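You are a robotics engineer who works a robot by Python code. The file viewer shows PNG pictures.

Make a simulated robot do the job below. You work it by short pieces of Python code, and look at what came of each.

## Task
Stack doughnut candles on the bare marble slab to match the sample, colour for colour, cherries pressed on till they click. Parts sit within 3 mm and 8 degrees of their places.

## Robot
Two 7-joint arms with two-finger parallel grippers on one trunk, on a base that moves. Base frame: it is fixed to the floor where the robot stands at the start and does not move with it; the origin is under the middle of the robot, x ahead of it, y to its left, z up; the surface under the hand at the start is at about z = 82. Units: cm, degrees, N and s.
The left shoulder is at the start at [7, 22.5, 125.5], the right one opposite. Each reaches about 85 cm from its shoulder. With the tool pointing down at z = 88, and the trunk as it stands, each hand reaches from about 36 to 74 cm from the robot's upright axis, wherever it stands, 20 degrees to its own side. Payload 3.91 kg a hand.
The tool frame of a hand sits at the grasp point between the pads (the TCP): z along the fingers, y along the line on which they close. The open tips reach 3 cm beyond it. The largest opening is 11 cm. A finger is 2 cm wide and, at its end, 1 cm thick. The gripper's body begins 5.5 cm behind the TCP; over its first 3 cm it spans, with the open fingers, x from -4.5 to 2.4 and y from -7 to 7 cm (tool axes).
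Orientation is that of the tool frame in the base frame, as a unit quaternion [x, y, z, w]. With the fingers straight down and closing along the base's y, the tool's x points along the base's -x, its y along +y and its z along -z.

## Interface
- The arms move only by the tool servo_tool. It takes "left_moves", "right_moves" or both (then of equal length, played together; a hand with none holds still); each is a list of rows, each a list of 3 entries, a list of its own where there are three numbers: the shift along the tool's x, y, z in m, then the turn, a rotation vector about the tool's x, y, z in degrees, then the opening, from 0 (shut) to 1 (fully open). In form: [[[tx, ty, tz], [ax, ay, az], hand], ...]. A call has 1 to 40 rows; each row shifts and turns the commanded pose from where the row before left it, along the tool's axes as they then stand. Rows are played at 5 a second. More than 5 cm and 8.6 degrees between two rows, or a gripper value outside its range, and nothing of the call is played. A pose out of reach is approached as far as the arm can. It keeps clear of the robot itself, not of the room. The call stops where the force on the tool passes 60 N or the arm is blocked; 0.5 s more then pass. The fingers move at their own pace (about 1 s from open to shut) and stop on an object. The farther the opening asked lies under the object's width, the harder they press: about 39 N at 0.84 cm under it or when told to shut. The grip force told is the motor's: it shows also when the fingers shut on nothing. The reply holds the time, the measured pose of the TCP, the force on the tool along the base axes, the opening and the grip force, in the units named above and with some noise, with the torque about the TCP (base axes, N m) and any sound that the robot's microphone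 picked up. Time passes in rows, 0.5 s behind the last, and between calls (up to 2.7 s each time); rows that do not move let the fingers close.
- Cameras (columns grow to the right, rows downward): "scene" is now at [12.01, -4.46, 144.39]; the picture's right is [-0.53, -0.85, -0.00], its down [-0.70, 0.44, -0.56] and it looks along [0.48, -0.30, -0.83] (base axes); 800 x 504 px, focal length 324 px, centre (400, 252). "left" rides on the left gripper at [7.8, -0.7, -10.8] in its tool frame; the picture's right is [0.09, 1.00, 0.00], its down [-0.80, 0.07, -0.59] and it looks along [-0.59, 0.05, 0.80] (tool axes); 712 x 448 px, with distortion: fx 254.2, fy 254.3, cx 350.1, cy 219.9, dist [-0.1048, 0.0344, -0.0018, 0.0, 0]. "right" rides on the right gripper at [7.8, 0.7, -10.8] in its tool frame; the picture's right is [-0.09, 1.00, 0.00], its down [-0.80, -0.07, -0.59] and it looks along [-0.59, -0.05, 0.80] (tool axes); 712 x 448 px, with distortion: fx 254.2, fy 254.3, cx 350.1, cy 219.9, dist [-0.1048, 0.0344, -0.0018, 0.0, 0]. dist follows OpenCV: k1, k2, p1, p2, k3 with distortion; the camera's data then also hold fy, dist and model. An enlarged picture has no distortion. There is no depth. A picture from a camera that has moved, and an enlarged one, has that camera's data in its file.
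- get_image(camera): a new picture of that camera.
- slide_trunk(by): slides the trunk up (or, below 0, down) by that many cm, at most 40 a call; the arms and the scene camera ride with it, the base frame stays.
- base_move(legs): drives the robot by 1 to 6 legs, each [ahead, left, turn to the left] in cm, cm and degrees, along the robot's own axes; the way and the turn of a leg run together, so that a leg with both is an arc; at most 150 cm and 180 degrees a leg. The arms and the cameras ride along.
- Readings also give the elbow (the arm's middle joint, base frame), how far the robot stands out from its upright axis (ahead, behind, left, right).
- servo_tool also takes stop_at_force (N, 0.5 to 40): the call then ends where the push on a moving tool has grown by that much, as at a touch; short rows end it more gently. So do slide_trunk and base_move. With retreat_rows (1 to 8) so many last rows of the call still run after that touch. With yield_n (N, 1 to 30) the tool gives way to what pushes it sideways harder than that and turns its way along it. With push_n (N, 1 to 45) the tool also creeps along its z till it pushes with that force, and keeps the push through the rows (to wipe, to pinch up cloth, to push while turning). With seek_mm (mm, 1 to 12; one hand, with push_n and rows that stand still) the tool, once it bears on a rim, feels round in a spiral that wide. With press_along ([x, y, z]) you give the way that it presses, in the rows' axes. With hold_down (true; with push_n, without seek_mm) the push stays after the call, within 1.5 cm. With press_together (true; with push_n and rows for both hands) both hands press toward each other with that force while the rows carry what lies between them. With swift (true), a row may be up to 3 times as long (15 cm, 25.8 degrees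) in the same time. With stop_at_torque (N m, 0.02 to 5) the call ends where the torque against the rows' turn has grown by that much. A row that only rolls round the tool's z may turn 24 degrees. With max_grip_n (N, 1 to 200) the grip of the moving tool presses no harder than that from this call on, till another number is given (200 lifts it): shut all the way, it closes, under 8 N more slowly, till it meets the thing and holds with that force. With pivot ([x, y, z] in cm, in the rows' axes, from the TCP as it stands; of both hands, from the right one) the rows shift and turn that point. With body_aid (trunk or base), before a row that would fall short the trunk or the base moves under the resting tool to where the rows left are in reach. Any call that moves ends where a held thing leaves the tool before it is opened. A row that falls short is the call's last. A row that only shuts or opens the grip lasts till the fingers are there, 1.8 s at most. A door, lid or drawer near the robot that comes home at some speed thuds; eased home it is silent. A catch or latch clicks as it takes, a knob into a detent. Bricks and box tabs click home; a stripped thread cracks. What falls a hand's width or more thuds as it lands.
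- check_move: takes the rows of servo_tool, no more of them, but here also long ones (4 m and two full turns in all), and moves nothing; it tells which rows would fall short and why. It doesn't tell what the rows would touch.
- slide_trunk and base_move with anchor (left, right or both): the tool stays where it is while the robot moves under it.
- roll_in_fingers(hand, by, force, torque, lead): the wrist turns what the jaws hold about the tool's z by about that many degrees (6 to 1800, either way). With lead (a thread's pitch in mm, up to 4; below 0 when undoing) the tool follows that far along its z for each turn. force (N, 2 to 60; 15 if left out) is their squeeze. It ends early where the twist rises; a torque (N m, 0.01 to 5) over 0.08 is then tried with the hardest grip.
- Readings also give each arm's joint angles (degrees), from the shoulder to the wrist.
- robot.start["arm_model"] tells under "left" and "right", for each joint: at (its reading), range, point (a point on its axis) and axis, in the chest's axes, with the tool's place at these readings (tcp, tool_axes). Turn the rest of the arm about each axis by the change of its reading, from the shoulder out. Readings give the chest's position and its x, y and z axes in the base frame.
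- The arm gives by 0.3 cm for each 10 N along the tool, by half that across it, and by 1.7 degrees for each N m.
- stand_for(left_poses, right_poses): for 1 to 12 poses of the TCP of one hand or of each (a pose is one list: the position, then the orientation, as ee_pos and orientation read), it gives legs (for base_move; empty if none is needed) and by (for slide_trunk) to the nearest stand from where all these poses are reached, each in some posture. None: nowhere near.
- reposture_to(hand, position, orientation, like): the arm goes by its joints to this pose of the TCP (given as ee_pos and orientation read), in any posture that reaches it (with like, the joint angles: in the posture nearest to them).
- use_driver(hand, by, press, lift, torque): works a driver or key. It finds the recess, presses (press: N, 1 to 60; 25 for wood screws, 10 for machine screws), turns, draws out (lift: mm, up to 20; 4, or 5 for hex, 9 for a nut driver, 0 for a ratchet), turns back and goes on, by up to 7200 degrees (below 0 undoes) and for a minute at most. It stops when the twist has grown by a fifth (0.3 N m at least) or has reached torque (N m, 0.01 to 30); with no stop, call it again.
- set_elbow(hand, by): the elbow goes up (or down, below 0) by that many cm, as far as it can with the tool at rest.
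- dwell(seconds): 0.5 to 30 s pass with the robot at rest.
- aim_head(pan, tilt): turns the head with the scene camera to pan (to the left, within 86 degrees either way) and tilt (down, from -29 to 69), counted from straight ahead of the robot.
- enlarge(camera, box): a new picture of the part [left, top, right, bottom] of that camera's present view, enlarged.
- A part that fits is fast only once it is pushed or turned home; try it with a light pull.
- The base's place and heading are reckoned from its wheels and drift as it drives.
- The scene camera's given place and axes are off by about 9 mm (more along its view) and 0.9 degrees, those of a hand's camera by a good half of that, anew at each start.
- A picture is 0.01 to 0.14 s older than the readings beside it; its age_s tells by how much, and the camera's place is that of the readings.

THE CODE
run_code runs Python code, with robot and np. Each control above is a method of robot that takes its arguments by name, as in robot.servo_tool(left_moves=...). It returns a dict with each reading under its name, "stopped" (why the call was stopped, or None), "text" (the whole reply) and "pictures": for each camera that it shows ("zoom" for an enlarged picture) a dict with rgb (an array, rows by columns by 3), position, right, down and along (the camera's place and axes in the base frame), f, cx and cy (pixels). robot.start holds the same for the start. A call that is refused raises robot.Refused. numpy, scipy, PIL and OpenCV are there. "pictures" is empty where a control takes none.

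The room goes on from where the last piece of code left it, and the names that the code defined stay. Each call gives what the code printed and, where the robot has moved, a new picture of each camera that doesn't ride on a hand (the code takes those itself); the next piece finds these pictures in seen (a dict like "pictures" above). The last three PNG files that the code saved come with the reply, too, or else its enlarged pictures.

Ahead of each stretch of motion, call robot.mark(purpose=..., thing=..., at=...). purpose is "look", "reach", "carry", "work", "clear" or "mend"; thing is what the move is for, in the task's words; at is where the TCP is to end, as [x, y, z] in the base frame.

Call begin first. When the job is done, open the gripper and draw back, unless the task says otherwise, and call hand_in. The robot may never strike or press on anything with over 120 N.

Request:
begin()

```text
The code runs in /workdir/runs/start0.
clock: 0.0
left_ee_pos: [30.69, -1.15, 104.25]
left_orientation: [0.0, 1.0, 0.0, -0.001]
left_force: [-0.4, 0.8, 1.3]
left_moment: [0.02, 0.03, 0.02]
left_width: 10.99
left_gripper_force: 0.1
left_joint angles: [132.1, 7.9, -113.1, 125.2, -52.5, 25.0, -152.9]
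left_elbow: [29.71, 24.51, 144.74]
right_ee_pos: [28.11, -41.08, 116.27]
right_orientation: [-0.001, 1.0, -0.001, 0.0]
right_force: [0.3, 0.2, 0.4]
right_moment: [-0.05, 0.02, 0.05]
right_width: 11.0
right_gripper_force: 0.0
right_joint angles: [32.3, 129.6, -14.8, 130.5, -83.7, 39.5, 116.1]
right_elbow: [-1.34, -46.24, 142.38]
trunk travel left (down, up): [-75.0, 19.0]
robot x, y, heading: [0.02, 0.17, 0.0]
stands out: [37.4, 26.5, 32.2, 54.1]
chest position: [0.16, -0.26, 125.46]
chest axes: [[1.0, 0.0, -0.0024], [0.0, 1.0, 0.0018], [0.0024, -0.0018, 1.0]]
head pan, tilt: [-32.3, 55.5]
at 0 s; pictures: scene
```

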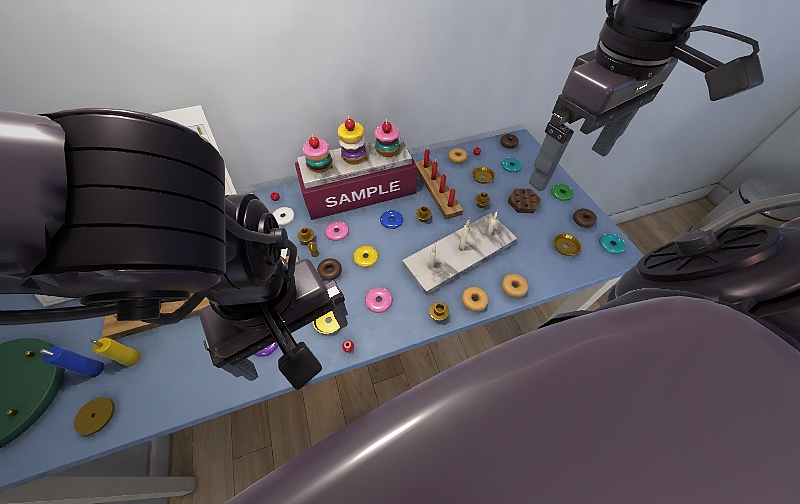

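```python
from PIL import Image
import cv2, json
print(robot.start.keys())
print(robot.start["arm_model"])
sc=robot.start["pictures"]["scene"]
print({k:v for k,v in sc.items() if k!='rgb'})
def save(p,name):
    Image.fromarray(np.asarray(p['rgb']).astype('uint8')).save(name)
z=robot.enlarge(camera="scene",box=[285,105,425,225]); print(z['text']); zs=z['pictures']['zoom']; save(zs,'a.png')
print({k:v for k,v in zs.items() if k!='rgb'})
z=robot.enlarge(camera="scene",box=[390,120,650,340]); z2=z['pictures']['zoom'];save(z2,'b.png')
z=robot.enlarge(camera="scene",box=[230,170,470,380]); z3=z['pictures']['zoom'];save(z3,'c.png')
```

```text
dict_keys(['stopped', 'text', 'clock', 'left_ee_pos', 'left_orientation', 'left_force', 'left_moment', 'left_width', 'left_gripper_force', 'left_joint angles', 'left_elbow', 'right_ee_pos', 'right_orientation', 'right_force', 'right_moment', 'right_width', 'right_gripper_force', 'right_joint angles', 'right_elbow', 'trunk travel left (down, up)', 'robot x, y, heading', 'stands out', 'chest position', 'chest axes', 'head pan, tilt', 'pictures', 'arm_model'])
{'left': {'at': [132.11, 7.91, -113.12, 125.17, -52.54, 25.02, -152.91], 'range': [[-66.0, 170.0], [-23.0, 147.0], [-147.0, 147.0], [2.0, 144.0], [-84.0, 84.0], [-115.0, 115.0], [-172.0, 172.0]], 'point': [[6.69, 15.72, 0.01], [6.69, 22.72, 0.0], [13.29, 23.97, 5.99], [29.4, 25.06, 19.56], [27.31, 0.73, 4.73], [30.16, -0.72, -2.05], [30.18, -0.73, -7.55]], 'axis': [[0.0, -1.0, 0.0018], [-0.6723, 0.0013, 0.7402], [-0.7332, -0.1388, -0.6657], [0.5784, 0.3876, -0.7178], [-0.8053, 0.4115, -0.4267], [0.455, 0.8905, 0.0001], [-0.0037, 0.0018, 1.0]], 'slides': [False, False, False, False, False, False, False], 'tcp': [30.23, -0.76, -21.05], 'tool_axes': [[-1.0, -0.0005, -0.0037], [-0.0005,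 1.0, -0.0018], [0.0037, -0.0018, -1.0]]}, 'right': {'at': [32.32, 129.6, -14.8, 130.53, -83.75, 39.49, 116.13], 'range': [[-66.0, 170.0], [-23.0, 147.0], [-147.0, 147.0], [2.0, 144.0], [-84.0, 84.0], [-115.0, 115.0], [-172.0, 172.0]], 'point': [[6.69, -15.28, 0.06], [6.69, -22.28, 0.08], [3.61, -29.2, 4.93], [-1.73, -45.69, 16.96], [25.25, -36.33, 15.9], [27.37, -40.63, 10.13], [27.39, -40.65, 4.63]], 'axis': [[0.0, -1.0, 0.0018], [-0.8437, -0.0009, -0.5368], [-0.3421, -0.7696, 0.5391], [-0.1844, 0.6176, 0.7646], [0.3387, -0.6904, 0.6393], [0.8971, 0.4418, 0.0019], [0.0036, -0.0031, -1.0]], 'slides': [False, False, False, False, False, False, False], 'tcp': [27.44, -40.69, -8.87], 'tool_axes': [[-1.0, -0.0015, -0.0036], [-0.0015, 1.0, -0.0031], [0.0036, -0.0031, -1.0]]}}
{'position': array([ 12.01,  -4.46, 144.39]), 'right': array([-5.340e-01, -8.455e-01, -2.000e-04]), 'down': array([-0.6984,  0.4412, -0.5635]), 'along': array([ 0.4765, -0.3008, -0.8261]), 'f': 324.5, 'cx': 400.0, 'cy': 252.0, 'age_s': 0.046}
4.20 times; it has an f, cx and cy of its own
{'position': array([ 12.01,  -4.46, 144.39]), 'right': array([-5.340e-01, -8.455e-01, -2.000e-04]), 'down': array([-0.6984,  0.4412, -0.5635]), 'along': array([ 0.4765, -0.3008, -0.8261]), 'f': 1362.8, 'cx': 589.0, 'cy': 617.4, 'age_s': 0.046}
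at 0 s; pictures: a.png, b.png, c.png
```

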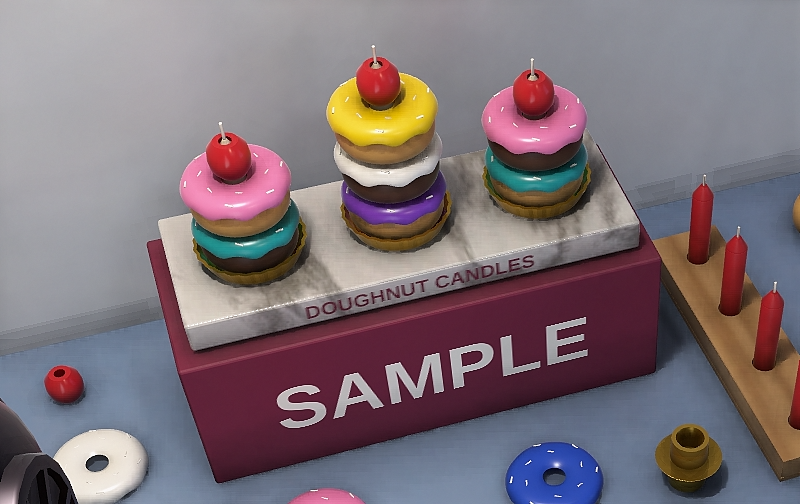

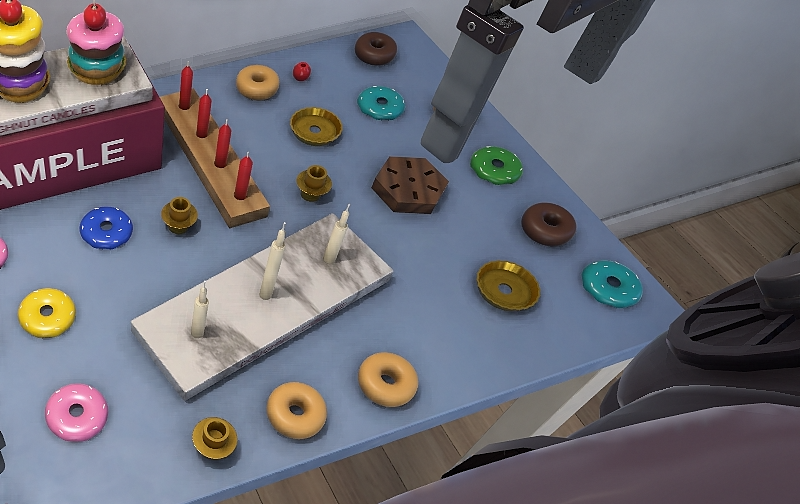

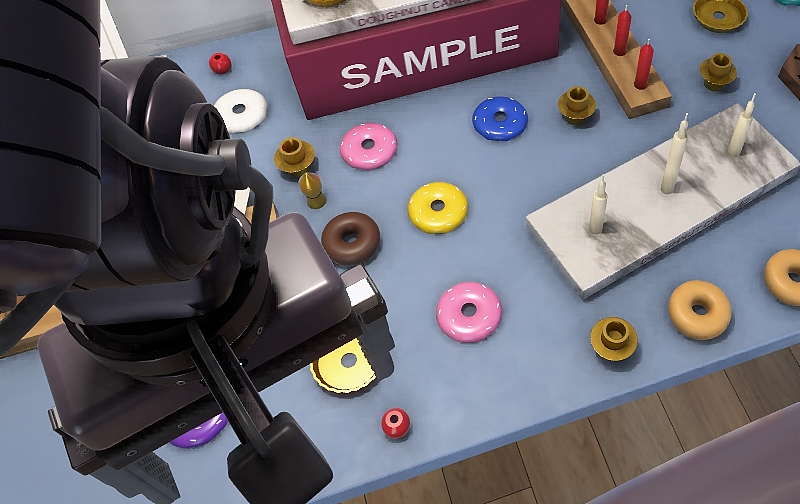

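```python
z=robot.enlarge(camera="scene",box=[295,110,410,185]); zs2=z['pictures']['zoom']; save(zs2,'a.png')
L0=robot.get_image(camera="left")['pictures']['left']; save(L0,'b.png')
R0=robot.get_image(camera="right")['pictures']['right']; save(R0,'c.png')
for p in (L0,R0): print({k:v for k,v in p.items() if k!='rgb'})
```

```text
{'position': array([ 23.04,  -1.84, 115.12]), 'right': array([-0.0889,  0.9961,  0.0011]), 'down': array([0.8019, 0.0708, 0.5933]), 'along': array([ 0.5909,  0.0536, -0.8049]), 'f': 254.2, 'cx': 350.1, 'cy': 219.9, 'fy': 254.3, 'dist': array([-0.1048,  0.0344, -0.0018,  0.    ,  0.    ]), 'model': 'radial', 'age_s': 0.035}
{'position': array([ 20.29, -40.38, 127.17]), 'right': array([ 8.780e-02,  9.962e-01, -6.000e-04]), 'down': array([ 0.8014, -0.0703,  0.5939]), 'along': array([ 0.5916, -0.0526, -0.8045]), 'f': 254.2, 'cx': 350.1, 'cy': 219.9, 'fy': 254.3, 'dist': array([-0.1048,  0.0344, -0.0018,  0.    ,  0.    ]), 'model': 'radial', 'age_s': 0.03}
at 0 s; pictures: a.png, b.png, c.png
```

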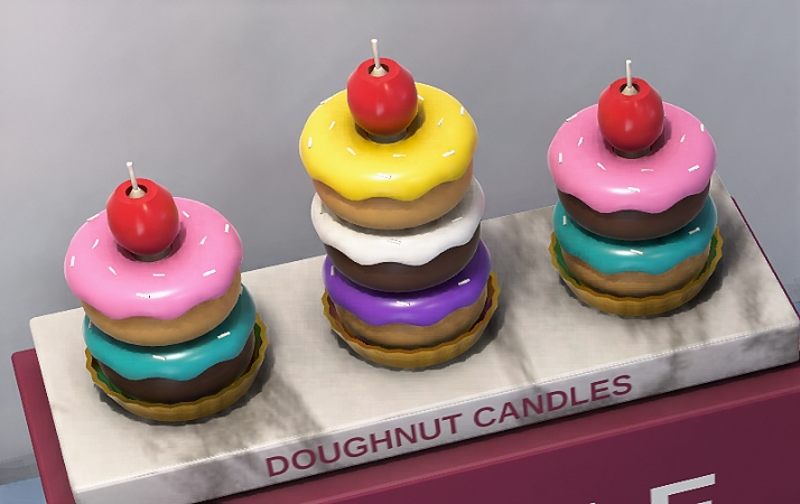

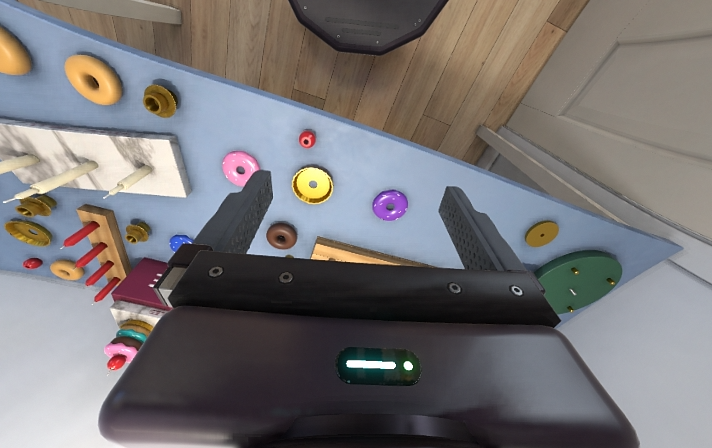

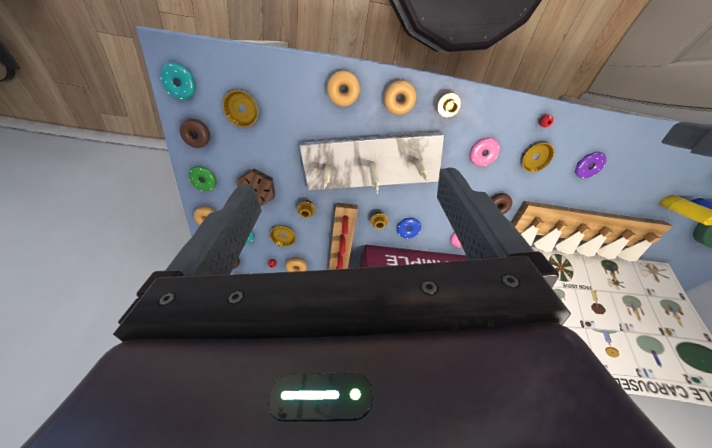

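```python
def zoom(cam,box,name=None):
    z=robot.enlarge(camera=cam,box=box)['pictures']['zoom']
    if name: save(z,name)
    return z
def meta(p): return {k:(np.round(v,4).tolist() if isinstance(v,np.ndarray) else v) for k,v in p.items() if k!='rgb'}
Rz1=zoom('right',[130,30,390,290],'a.png')
Rz2=zoom('right',[290,50,630,270],'b.png')
Lz1=zoom('left',[200,110,440,260],'c.png')
for p in (Rz1,Rz2,Lz1): print(meta(p), p['rgb'].shape)
```

```text
{'position': [20.29, -40.38, 127.17], 'right': [0.0878, 0.9962, -0.0006], 'down': [0.8014, -0.0703, 0.5939], 'along': [0.5916, -0.0526, -0.8045], 'f': 406.6, 'cx': 513.0, 'cy': 327.7, 'age_s': 0.03} (449, 712, 3)
{'position': [20.29, -40.38, 127.17], 'right': [0.0878, 0.9962, -0.0006], 'down': [0.8014, -0.0703, 0.5939], 'along': [0.5916, -0.0526, -0.8045], 'f': 481.0, 'cx': 127.4, 'cy': 344.4, 'age_s': 0.03} (449, 712, 3)
{'position': [23.04, -1.84, 115.12], 'right': [-0.0889, 0.9961, 0.0011], 'down': [0.8019, 0.0708, 0.5933], 'along': [0.5909, 0.0536, -0.8049], 'f': 722.9, 'cx': 448.4, 'cy': 328.6, 'age_s': 0.035} (449, 712, 3)
at 0 s; pictures: a.png, b.png, c.png
```

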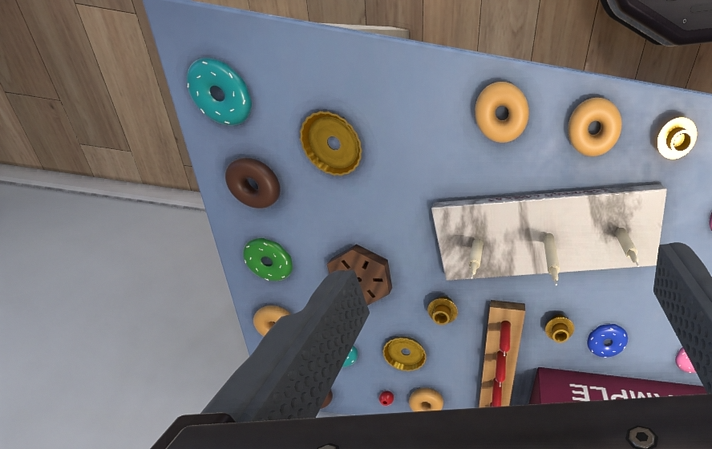

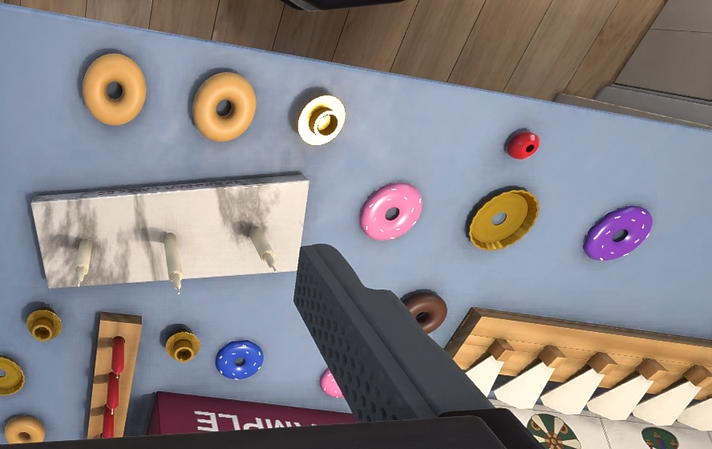

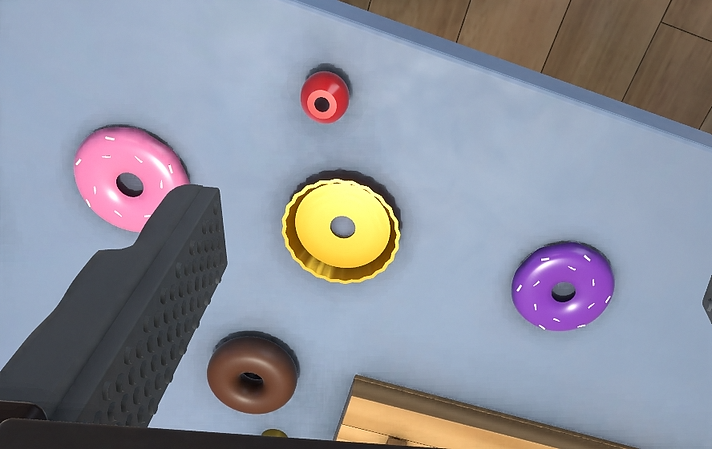

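```python
from scipy.spatial.transform import Rotation as Rot
from scipy.optimize import least_squares
def ray(p,u,v):
    if 'dist' in p:
        K=np.array([[p['f'],0,p['cx']],[0,p['fy'],p['cy']],[0,0,1]])
        xy=cv2.undistortPointsIter(np.array([[[u,v]]],float),K,np.array(p['dist']),None,None,(3,50,1e-9))[0,0]
    else: xy=[(u-p['cx'])/p['f'],(v-p['cy'])/p['f']]
    d=xy[0]*np.array(p['right'])+xy[1]*np.array(p['down'])+np.array(p['along'])
    return np.array(p['position'],float),d/np.linalg.norm(d)
def onz(p,u,v,z):
    o,d=ray(p,u,v); return o+d*(z-o[2])/d[2]
def proj(p,X):
    X=np.asarray(X,float)-np.array(p['position'])
    x=X@np.array(p['right']);y=X@np.array(p['down']);z=X@np.array(p['along'])
    x=x/z;y=y/z
    if 'dist' in p:
        k1,k2,p1,p2,k3=p['dist'];r2=x*x+y*y;s=1+k1*r2+k2*r2*r2
        x,y=x*s+2*p1*x*y+p2*(r2+2*x*x),y*s+p1*(r2+2*y*y)+2*p2*x*y
        return np.stack([x*p['f']+p['cx'],y*p['fy']+p['cy']],-1)
    return np.stack([x*p['f']+p['cx'],y*p['f']+p['cy']],-1)
px=dict(P1=(515,286),P2=(475,298),P3=(457,156),C1=(585,217),C2=(509,141),C3=(329,268),T1=(612,243),T2=(511,164),K1=(379,299),K2=(337,230),Y=(366,256),W=(283,215),G1=(567,244),G2=(483,175),G3=(327,322),H1=(477,151),H2=(275,196),H3=(348,346),blue=(392,218),green=(562,192),hexa=(524,200),h1=(439,312),h2=(424,214),h3=(482,200),h4=(306,236),fin=(314,253))
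for k,v in px.items(): print(k,np.round(onz(sc,*v,82.7),1))
print('P4',onz(R0,203,214,82.7),'V',onz(L0,391,205,82.7),onz(R0,591,165,82.7))
print('G3',onz(L0,313,184,82.3),onz(R0,538,157,82.3))
print('P1',onz(R0,343,88,82.7),'P2',onz(R0,400,97,82.7),onz(L0,93,79,82.7))
Sslab=zoom('scene',[395,195,528,295],'a.png')
Rslab=zoom('right',[295,115,450,205],'b.png')
Lslab=zoom('left',[0,110,200,225],'c.png')
for p in (Sslab,Rslab,Lslab): print(meta(p))
```

```text
P1 [ 26.9 -43.1  82.7]
P2 [ 29.3 -34.   82.7]
P3 [ 67.1 -58.7  82.7]
C1 [ 31.9 -71.4  82.7]
C2 [ 64.2 -76.1  82.7]
C3 [ 52.4 -11.3  82.7]
T1 [ 23.2 -70.3  82.7]
T2 [ 56.3 -69.5  82.7]
K1 [ 39.9 -16.8  82.7]
K2 [ 61.1 -17.5  82.7]
Y [ 50.8 -19.8  82.7]
W [72.6 -8.2 82.7]
G1 [ 28.6 -61.2  82.7]
G2 [ 57.1 -59.9  82.7]
G3 [41.  -5.5 82.7]
H1 [ 65.8 -65.   82.7]
H2 [80.  -8.8 82.7]
H3 [34.4 -6.8 82.7]
blue [ 57.3 -30.7  82.7]
green [ 41.  -73.2  82.7]
hexa [ 44.2 -62.7  82.7]
h1 [ 30.8 -25.7  82.7]
h2 [ 54.1 -38.1  82.7]
h3 [ 50.  -53.5  82.7]
h4 [ 63.4 -10.5  82.7]
fin [ 57.9 -10.1  82.7]
P4 [ 48.57915608 -75.56282738  82.7       ] V [43.48623929  6.27591306 82.7       ] [43.72361633  5.96176164 82.7       ]
G3 [41.14076555 -5.61846678 82.3       ] [41.41002264 -5.57096317 82.3       ]
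P1 [ 26.76806671 -42.11798403  82.7       ] P2 [ 28.88282898 -32.97905622  82.7       ] [ 28.88111284 -32.03289426  82.7       ]
{'position': [12.01, -4.46, 144.39], 'right': [-0.534, -0.8455, -0.0002], 'down': [-0.6984, 0.4412, -0.5635], 'along': [0.4765, -0.3008, -0.8261], 'f': 1635.3, 'cx': 90.0, 'cy': 287.3, 'age_s': 0.046}
{'position': [20.29, -40.38, 127.17], 'right': [0.0878, 0.9962, -0.0006], 'down': [0.8014, -0.0703, 0.5939], 'along': [0.5916, -0.0526, -0.8045], 'f': 1136.0, 'cx': 251.3, 'cy': 498.9, 'age_s': 0.03}
{'position': [23.04, -1.84, 115.12], 'right': [-0.0889, 0.9961, 0.0011], 'down': [0.8019, 0.0708, 0.5933], 'along': [0.5909, 0.0536, -0.8049], 'f': 825.8, 'cx': 1217.0, 'cy': 406.0, 'age_s': 0.035}
at 0 s; pictures: a.png, b.png, c.png
```

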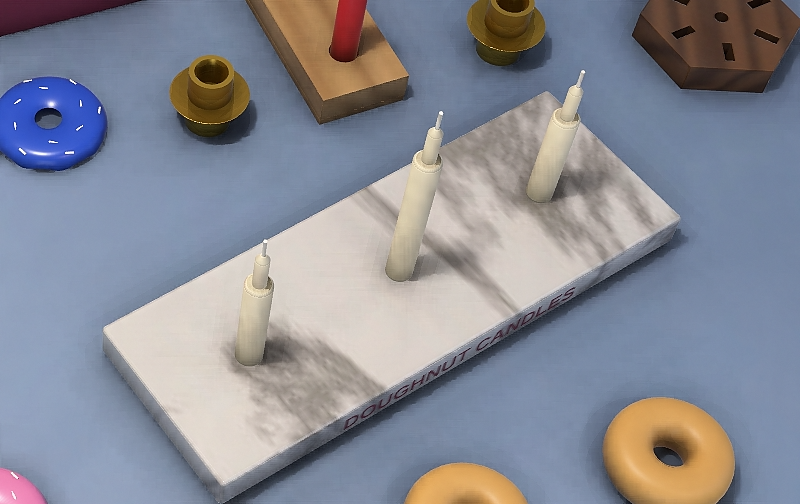

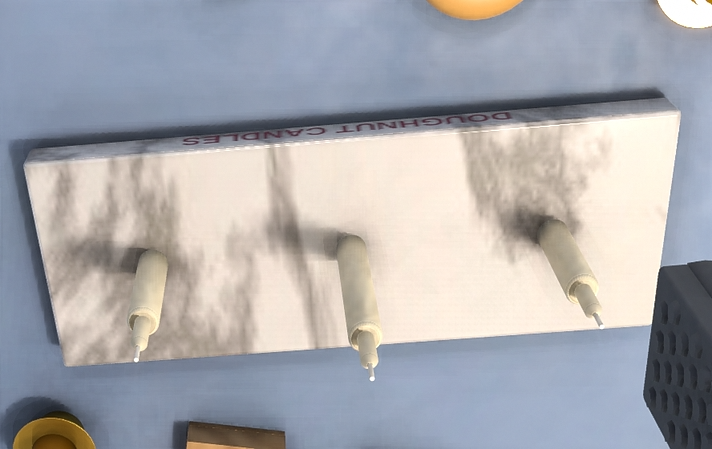

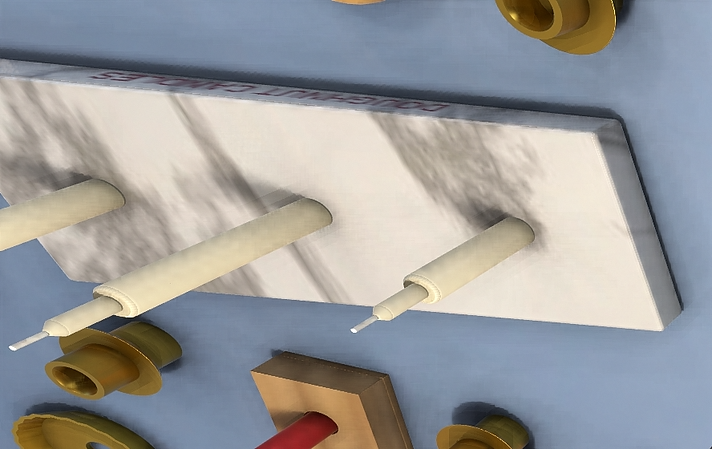

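```python
def tri(obs):
    A=np.zeros((3,3));b=np.zeros(3)
    for p,u,v in obs:
        o,d=ray(p,u,v);M=np.eye(3)-np.outer(d,d);A+=M;b+=M@o
    X=np.linalg.solve(A,b)
    return X,[round(float(np.linalg.norm(np.cross(X-ray(p,u,v)[0],ray(p,u,v)[1]))),2) for p,u,v in obs]
F={'wA':[(Sslab,265.5,240),(Rslab,602,326.5),(Lslab,353,331)],
'wB':[(Sslab,441.5,112),(Rslab,372,379),(Lslab,11,348.5)],
'wC':[(Sslab,583.5,71),(Rslab,136,360)],
'sFL':[(Sslab,219,487),(Rslab,680,112),(Lslab,594,132)],
'sBL':[(Sslab,104,329),(Lslab,663,330)],
'sFR':[(Sslab,680,217),(Rslab,25,163)],
'sBR':[(Sslab,548,92),(Rslab,65,366),(Lslab,72,279)]}
for k,o in F.items(): 
    X,e=tri(o);print(k,np.round(X,2),e)
def zoomat(cam,X,base,half=None,name=None,mag=6):
    u,v=proj(base,X)
    W,H=(800,504) if cam=='scene' else (712,448)
    w,h=W/mag/2,H/mag/2
    u=min(max(u,w),W-w);v=min(max(v,h),H-h)
    return zoom(cam,[int(round(u-w)),int(round(v-h)),int(round(u+w)),int(round(v+h))],name)
a=zoomat('left',[38,-6,82.5],L0,name='a.png')
b=zoomat('left',[28.9,-32,82.7],L0,name='b.png')
c=zoomat('scene',[76,-8,82.7],sc,name='c.png')
for p in (a,b,c): print(meta(p))
```

```text
wA [ 40.27 -30.07  91.44] [0.78, 0.32, 0.55]
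wB [ 40.32 -38.42  93.77] [0.91, 0.4, 0.62]
wC [ 39.31 -45.99  93.41] [0.31, 0.31]
sFL [ 35.71 -25.37  83.12] [0.54, 0.18, 0.41]
sBL [ 46.73 -27.23  79.95] [0.09, 0.09]
sFR [ 34.74 -50.11  85.76] [0.2, 0.2]
sBR [ 44.97 -51.4   82.59] [0.91, 0.41, 0.61]
{'position': [23.04, -1.84, 115.12], 'right': [-0.0889, 0.9961, 0.0011], 'down': [0.8019, 0.0708, 0.5933], 'along': [0.5909, 0.0536, -0.8049], 'f': 1474.3, 'cx': 592.9, 'cy': 552.8, 'age_s': 0.035}
{'position': [23.04, -1.84, 115.12], 'right': [-0.0889, 0.9961, 0.0011], 'down': [0.8019, 0.0708, 0.5933], 'along': [0.5909, 0.0536, -0.8049], 'f': 1389.0, 'cx': 1860.8, 'cy': 1046.7, 'age_s': 0.035}
{'position': [12.01, -4.46, 144.39], 'right': [-0.534, -0.8455, -0.0002], 'down': [-0.6984, 0.4412, -0.5635], 'along': [0.4765, -0.3008, -0.8261], 'f': 1946.8, 'cx': 1135.0, 'cy': 522.0, 'age_s': 0.046}
at 0 s; pictures: a.png, b.png, c.png
```

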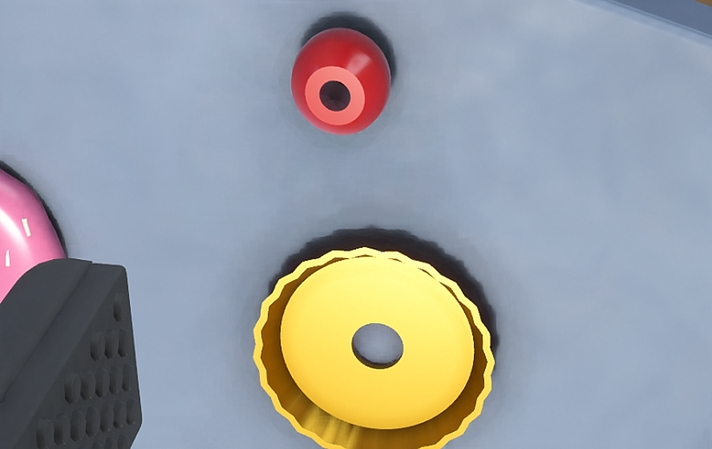

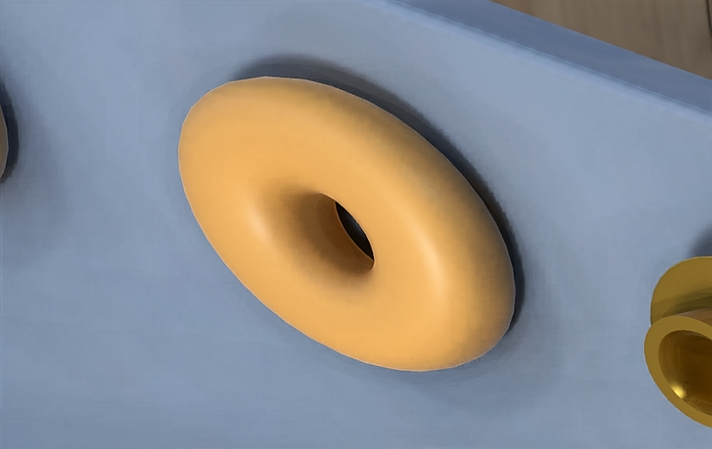

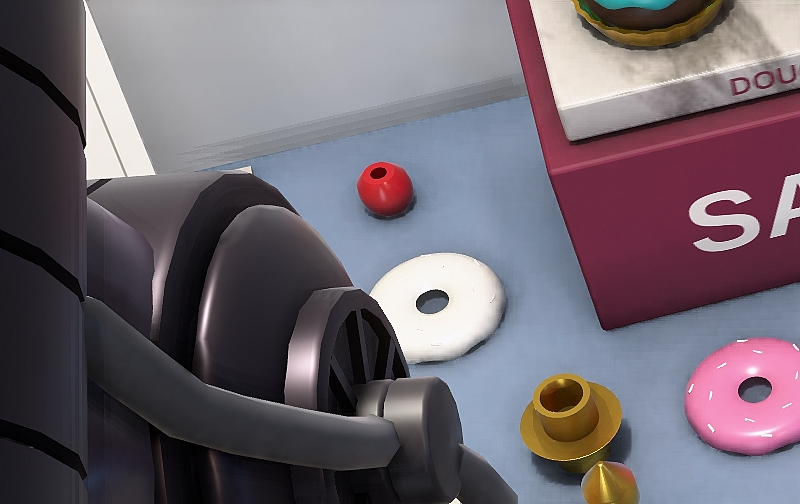

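```python
parts={k:onz(sc,*v,82.7)[:2] for k,v in px.items()}
parts['P4']=np.array([48.6,-75.6]);parts['V']=np.array([43.6,6.1])
kind={k:{'P':'dn','C':'dn','T':'ic','K':'ic','Y':'ic','W':'ic','V':'ic','G':'cup','H':'ch'}.get(k[0],'x') for k in parts}
kind['blue']='ic';kind['green']='ic'
vis={'scene':['P1','P2','P3','C1','C2','C3','T1','T2','K1','K2','Y','G1','G2','H1','H2','H3','blue','green','W'],
'right':['P1','P2','T1','C1','G1','green','G2','H1','blue','K1','G3','V','H3','P4'],
'left':['P2','H3','G3','V','C3','K1']}
base0={'scene':sc,'left':L0,'right':R0}
shots=[]
for cam,ks in vis.items():
    for k in ks:
        z=zoomat(cam,[*parts[k],82.7],base0[cam],mag=6 if cam!='left' else 5)
        shots.append(dict(cam=cam,k=k,p=z,epoch=0))
def crop(s,rad=4.2,size=200):
    p=s['p'];X=np.array([*parts[s['k']],82.7]);u,v=proj(p,X)
    d=(X-p['position'])@p['along'];h=p['f']*rad/d*1.15
    return np.array(Image.fromarray(p['rgb'].astype('uint8')).crop((int(u-h),int(v-h),int(u+h),int(v+h))).resize((size,size)))
def sheet(ims,n,name):
    h,w=ims[0].shape[:2];R=(len(ims)+n-1)//n
    S=np.zeros((R*h,n*w,3),'uint8')
    for i,m in enumerate(ims): S[i//n*h:(i//n+1)*h,i%n*w:(i%n+1)*w]=m
    Image.fromarray(S).save(name)
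sheet([cv2.putText(crop(s).copy(),s['cam'][0]+' '+s['k'],(3,15),0,.5,(255,255,0),1) for s in shots],7,'a.png')
for n,(u,v) in dict(FR=(137,27)).items(): print(n,onz(R0,u,v,82))
print('front edge',onz(R0,400,72,82),onz(R0,660,117,82),onz(L0,100,40,82),onz(L0,680,246,82))
print('back',onz(sc,528,123,82),onz(sc,250,186,82),'right edge',onz(sc,641,256,82))
print('sample box',[np.round(onz(sc,u,v,82),1) for u,v in [(311,219),(416,193)]])
```

```text
FR [ 15.23811794 -71.87740848  82.        ]
front edge [ 25.2389944  -32.90669509  82.        ] [35.60815851 14.38095924 82.        ] [ 24.99807722 -29.76269469  82.        ] [48.18423977 63.7626399  82.        ]
back [ 68.32149169 -88.35239948  82.        ] [87.90514061 -4.43400061 82.        ] right edge [ 17.34893104 -73.59700685  82.        ]
sample box [array([ 68.3, -13.7,  82. ]), array([ 61.8, -40.9,  82. ])]
at 0 s; pictures: a.png
```

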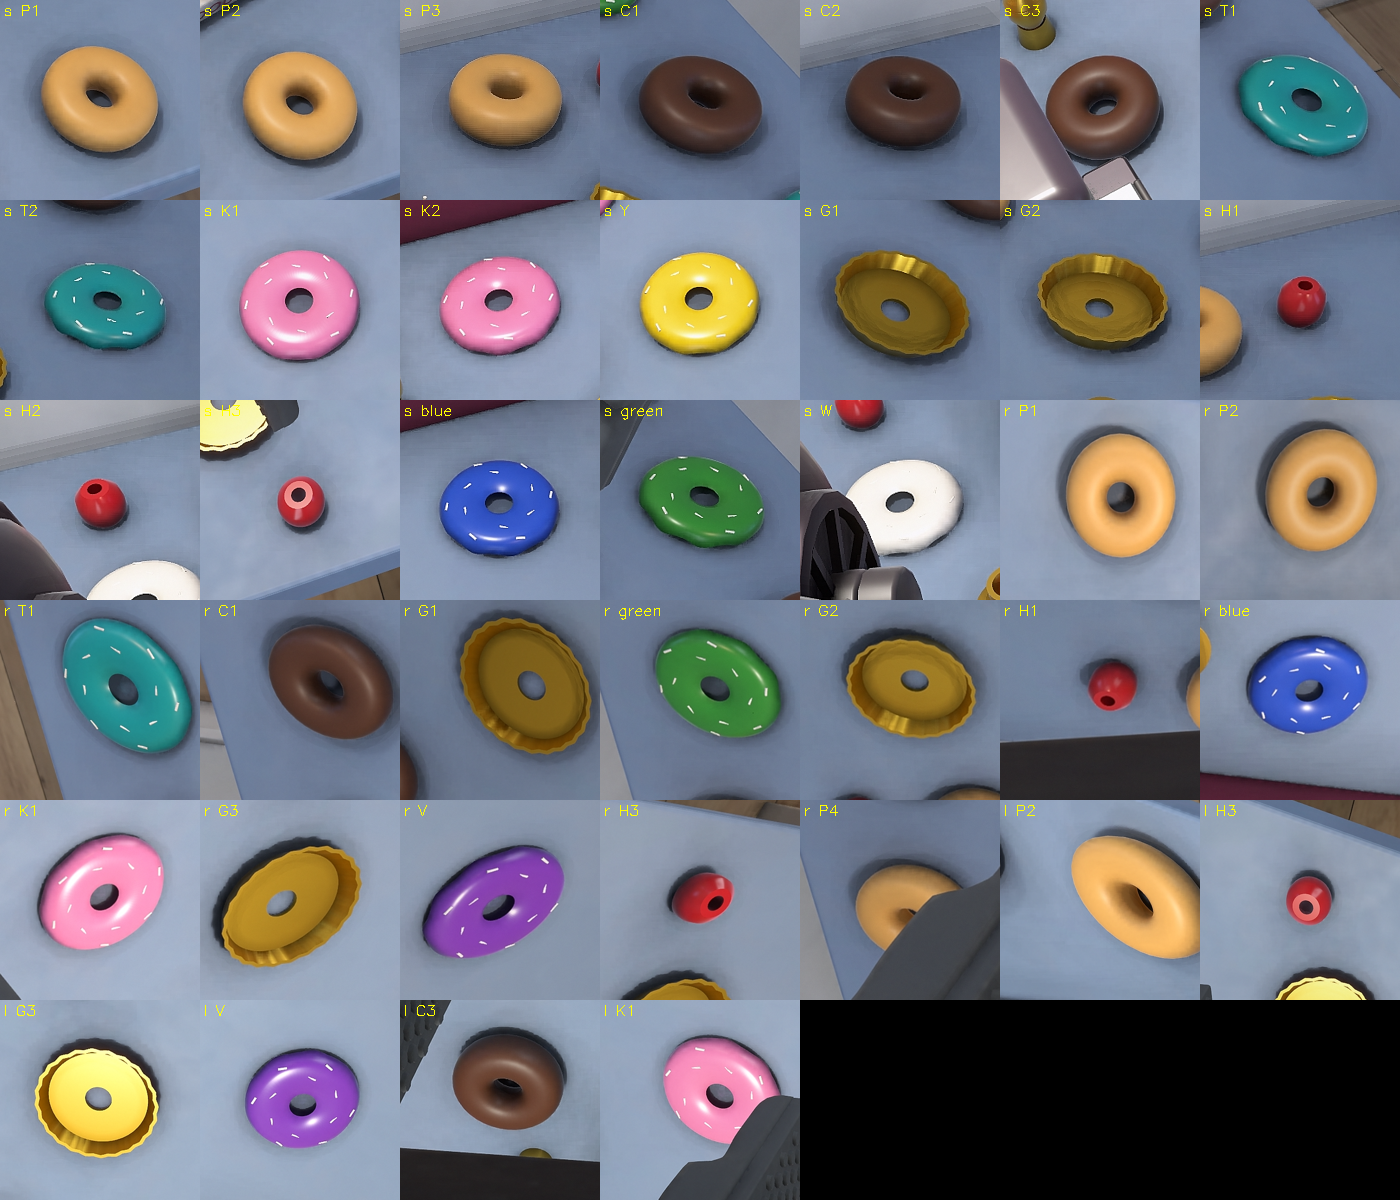

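```python
src=r'''
import numpy as np, cv2
from scipy.ndimage import map_coordinates
from scipy.spatial import ConvexHull
from scipy.spatial.transform import Rotation as Rot
from scipy.optimize import least_squares
def corr(p,c):
    R=np.array([p['right'],p['down'],p['along']],float).T
    U,_,Vt=np.linalg.svd(R);R=U@Vt
    q=dict(p);q['position']=np.array(p['position'])+R@c[:3]
    R2=R@Rot.from_rotvec(np.radians(c[3:6])).as_matrix()
    q['right'],q['down'],q['along']=R2.T
    return q
def feat(rgb,bg,white=False):
    a=rgb.astype(float)
    if white: return a[...,0]-bg[0]
    t=bg/np.linalg.norm(bg)
    return np.linalg.norm(a-(a@t)[...,None]*t,axis=-1)
def hullpoly(P):
    return P[ConvexHull(P).vertices]
def sdist(poly,Q):
    e=np.roll(poly,-1,0)-poly;n=np.stack([e[:,1],-e[:,0]],1);n/=np.linalg.norm(n,axis=1)[:,None]+1e-12
    return (Q@n.T-(poly*n).sum(1)).max(1)
TH=np.linspace(0,2*np.pi,90,endpoint=False)
def solid(prof,c,R=None):
    prof=np.asarray(prof)
    P=np.stack([np.outer(prof[:,0],np.cos(TH)),np.outer(prof[:,0],np.sin(TH)),np.outer(prof[:,1],np.ones_like(TH))],-1).reshape(-1,3)
    if R is not None: P=P@R.T
    return P+np.asarray(c)
def profile(kd,s):
    if kd=='dn':
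        Ro,a,h=s;t=np.linspace(-np.pi/2,np.pi/2,17);return np.stack([Ro-a+a*np.cos(t),h/2+h/2*np.sin(t)],1)
    if kd=='ic':
        Ro,a,h,z0=s;t=np.linspace(0,np.pi/2,10);return np.stack([Ro-a+a*np.cos(t),z0+(h-z0)*np.sin(t)],1)
    if kd=='cup':
        rt,rb,h=s;return np.array([[rb,0],[rt,h]])
    if kd=='ch':
        r,rt,h=s;z=np.linspace(-1,1,15);return np.stack([np.sqrt(r*r-(r*r-rt*rt)*z*z),h/2+z*h/2],1)
def outline(p,poly,white=False,span=0.3,n=90,bg=None):
    rgb=np.asarray(p['rgb']);H,W=rgb.shape[:2]
    c=poly.mean(0);c=(poly.max(0)+poly.min(0))/2
    ang=np.linspace(0,2*np.pi,n,endpoint=False);D=np.stack([np.cos(ang),np.sin(ang)],1)
    e=np.roll(poly,-1,0)-poly;nn=np.stack([e[:,1],-e[:,0]],1);off=((poly-c)*nn).sum(1)
    dn=D@nn.T;rr=np.where(dn>1e-9,off/np.maximum(dn,1e-9),1e9).min(1)
    if bg is None:
        Q=(c+D*rr[:,None]*1.45).round().astype(int);ok=(Q[:,0]>=0)&(Q[:,0]<W)&(Q[:,1]>=0)&(Q[:,1]<H)
        col=rgb[Q[ok,1],Q[ok,0]].astype(float);good=(col[:,2]>col[:,0]*1.08)&(col[:,2]>70)
        bg=np.median(col[good] if good.sum()>3 else col,0)
    f=cv2.GaussianBlur(feat(rgb,bg,white),(0,0),0.8)
    out=[]
    for d,r in zip(D,rr):
        t=np.arange(r*(1-span),r*(1+span),0.25);Q=c+t[:,None]*d
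        ok=(Q[:,0]>1)&(Q[:,0]<W-2)&(Q[:,1]>1)&(Q[:,1]<H-2)
        if ok.sum()<30: continue
        t=t[ok];Q=Q[ok]
        v=map_coordinates(f,[Q[:,1]-.5,Q[:,0]-.5],order=1)
        k=8;g=(v[:-2*k]-v[2*k:])/(v[:-2*k]+v[2*k:]+15 if not white else 100)
        i=np.argmax(g)
        if g[i]<0.15: continue
        a=max(i-4,0);b=min(i+2*k+4,len(v)-1);mid=(v[a]+v[b])/2
        j=a+np.argmax(v[a:b+1]<mid)
        out.append(c+t[j]*d)
    return np.array(out)
'''
open('vis.py','w').write(src);exec(src)
SH={'dn':[2.65,1.0,1.8],'ic':[2.75,1.0,1.0,0.1],'cup':[2.95,2.5,0.9],'ch':[1.1,0.65,2.0]}
ZT=82.0
def poly_of(p,kd,c,sh=None,R=None): return hullpoly(proj(p,solid(profile(kd,SH[kd] if sh is None else sh),c,R)))
def fit_one(p,kd,c0,white=False,spans=(0.45,0.25,0.15)):
    c=np.array(c0,float)
    for sp in spans:
        Q=outline(p,poly_of(p,kd,c),white,sp)
        r=least_squares(lambda x:sdist(poly_of(p,kd,[*x,c[2]]),Q),c[:2],loss='cauchy',f_scale=2,diff_step=1e-4)
        c[:2]=r.x
    return c,Q,r.fun
ims=[]
for s in shots:
    k=s['k'];c0=[*parts[k],ZT]
    if s['cam']!='scene' and k not in('V','P4'):
        c0[1]+=0.03*max(0,-(c0[1]+10))
    c,Q,res=fit_one(s['p'],kind[k],c0,k=='W');s['Q']=Q;s['c']=c
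    print(s['cam'],k,np.round(c[:2],2),len(Q),np.round(np.median(res),1),np.round(np.median(abs(res)),1))
    im=s['p']['rgb'].astype('uint8').copy()
    for q in Q: cv2.circle(im,tuple(int(x) for x in q),2,(255,0,0),-1)
    cv2.polylines(im,[poly_of(s['p'],kind[k],c).astype(np.int32)],True,(0,255,0),1)
    ims.append(crop(dict(s,p=dict(s['p'],rgb=im))))
sheet(ims,7,'a.png')
```

```text
scene P1 [ 27.03 -43.09] 90 1.4 1.4
scene P2 [ 29.04 -33.64] 90 1.1 1.1
scene P3 [ 66.96 -58.86] 90 1.3 1.3
scene C1 [ 31.68 -70.84] 90 1.5 1.5
scene C2 [ 63.93 -75.96] 90 1.9 1.9
scene C3 [ 51.97 -11.23] 88 0.6 1.0
scene T1 [ 23.16 -70.71] 90 2.3 2.3
scene T2 [ 56.19 -69.88] 90 1.7 1.7
scene K1 [ 39.82 -16.77] 90 4.3 4.3
scene K2 [ 61.28 -17.57] 90 2.4 2.4
scene Y [ 50.97 -19.89] 90 3.0 3.0
scene G1 [ 28.46 -61.14] 90 2.0 2.0
scene G2 [ 57.06 -60.04] 90 1.8 1.9
scene H1 [ 65.41 -64.68] 44 -0.6 0.6
scene H2 [79.46 -8.73] 90 -0.0 0.3
scene H3 [34.27 -6.79] 90 1.4 1.4
scene blue [ 57.24 -30.69] 90 2.0 2.0
scene green [ 41.21 -73.68] 90 1.7 1.7
scene W [72.74 -8.22] 85 1.0 1.6
right P1 [ 26.88 -42.07] 90 -0.8 0.8
right P2 [ 29.   -33.04] 90 -0.3 0.4
right T1 [ 22.82 -69.05] 90 1.6 1.6
right C1 [ 31.28 -69.38] 90 1.2 1.2
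right G1 [ 28.18 -59.65] 90 2.1 2.1
right green [ 40.48 -72.32] 90 1.6 1.6
right G2 [ 56.44 -59.13] 90 0.5 0.9
right H1 [ 65.48 -63.  ] 10 -0.0 1.0
right blue [ 56.78 -30.28] 90 2.4 2.4
right K1 [ 39.86 -16.61] 90 2.6 2.6
right G3 [41.42 -5.82] 90 0.6 1.1
right V [44.    6.38] 90 1.9 1.9
right H3 [34.27 -6.94] 90 0.0 0.6
right P4 [ 49.3  -74.98] 52 1.0 1.1
left P2 [ 29.1  -31.66] 90 -0.2 0.7
left H3 [34.34 -6.33] 90 -0.5 0.5
left G3 [41.24 -5.62] 90 0.3 0.7
left V [43.96  6.3 ] 90 0.6 0.6
left C3 [ 51.16 -10.73] 90 -0.7 1.0
left K1 [ 39.63 -15.92] 75 -0.1 0.3
at 0 s; pictures: a.png
```

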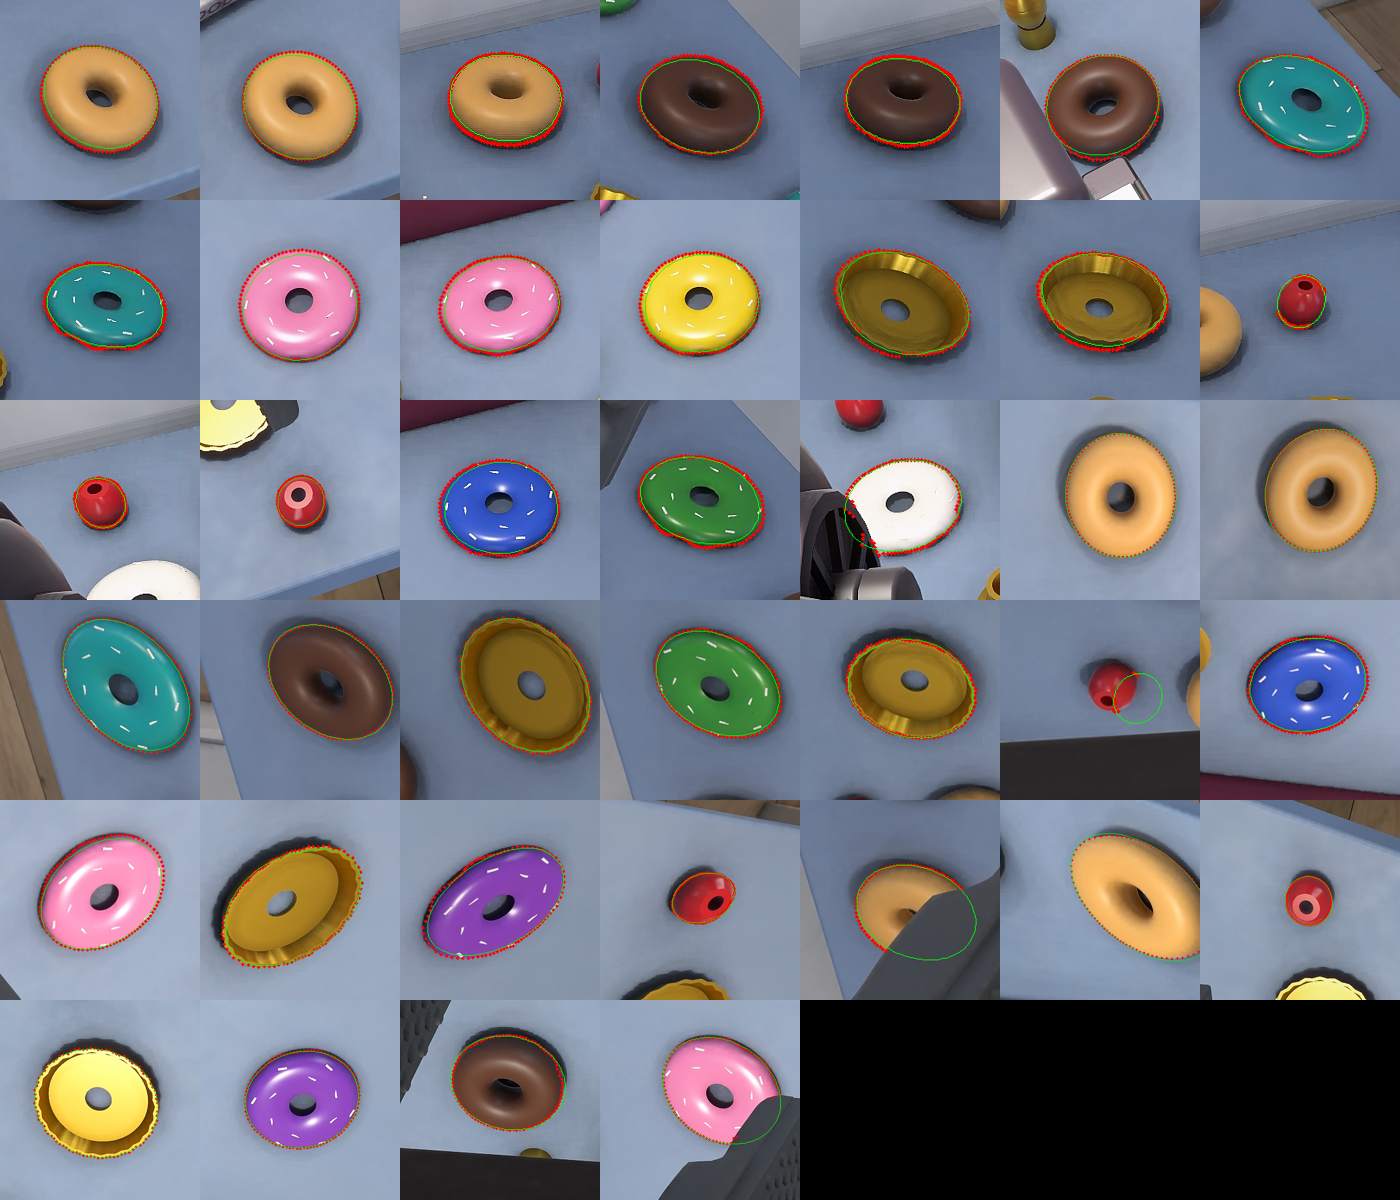

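```python
st=robot.start
def pose(r,h): return np.array(r[h+'_ee_pos'],float),Rot.from_quat(r[h+'_orientation'])
ims=[];tipz={}
for h,b in (('left',L0),('right',R0)):
    t,R=pose(st,h)
    for sgn in (-1,1):
        z=zoomat(h,t+R.apply([0,sgn*5.8,2.0]),b,mag=6);tipz[h,sgn]=z
        im=z['rgb'].astype('uint8').copy()
        im=np.clip(255*(im/255.)**0.6,0,255).astype('uint8')
        for x in (-1,1):
            for y in (5.5,6.5):
                for zz in (3,):
                    u,v=proj(z,t+R.apply([x,sgn*y,zz]));cv2.circle(im,(int(u),int(v)),3,(255,0,0),-1)
        ims.append(im)
sheet(ims,2,'a.png')
t,R=pose(st,'right')
zf=zoom('scene',[510,90,650,200],'b.png');im=zf['rgb'].astype('uint8').copy()
for sgn in (-1,1):
  for x in (-1,1):
    for y in (5.5,6.5):
        u,v=proj(zf,t+R.apply([x,sgn*y,3]));cv2.circle(im,(int(u),int(v)),3,(255,0,0),-1)
Image.fromarray(im).save('b.png')
```

```text
at 0 s; pictures: a.png, b.png
```

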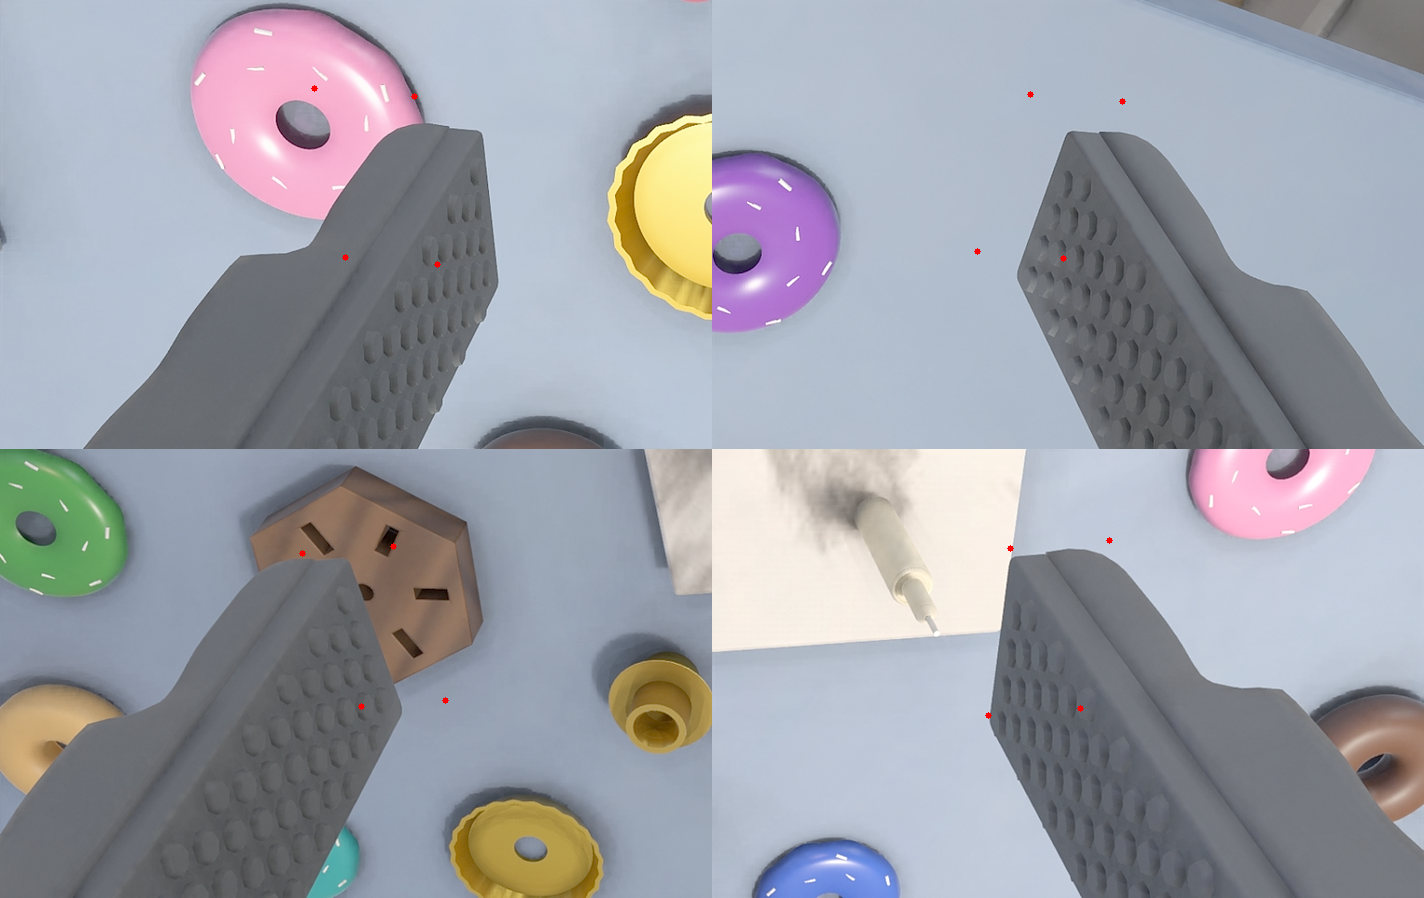

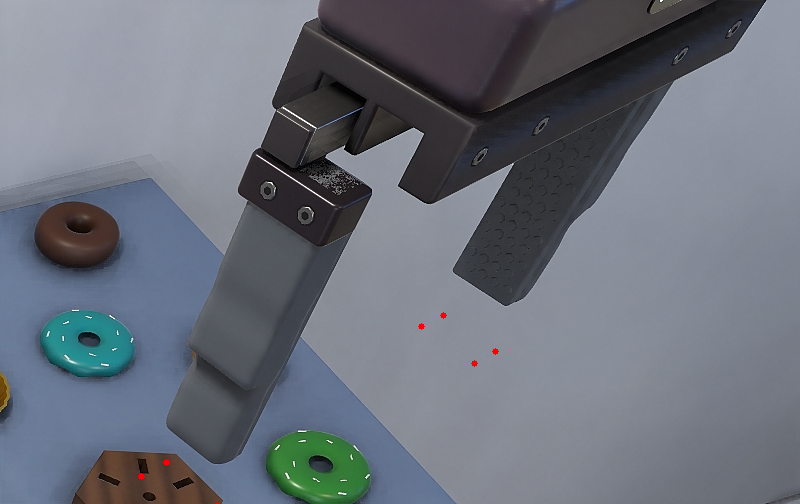

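```python
scr={'left':[(216,271),(286,277),(455,288),(516,291)],'right':[(167,298),(236,297),(430,287),(511,281)]}
scrz={};ims=[]
for h in scr:
    for i,(u,v) in enumerate(scr[h]):
        z=zoom(h,[u-59,v-37,u+59,v+37]);scrz[h,i]=z
        o,d=ray(base0[h],u,v);uu,vv=proj(z,o+d*10);x0,y0=int(uu)-75,int(vv)-75
        im=z['rgb'][y0:y0+150,x0:x0+150].astype('uint8');print(h,i,x0,y0);z['o']=(x0,y0)
        im=np.clip(255*(im/255.)**0.6,0,255).astype('uint8')
        ims.append(cv2.resize(im,(300,300),interpolation=cv2.INTER_CUBIC))
sheet(ims,4,'a.png')
```

```text
left 0 293 142
left 1 290 143
left 2 268 141
left 3 271 143
right 0 286 144
right 1 293 141
right 2 270 141
right 3 269 142
at 0 s; pictures: a.png
```

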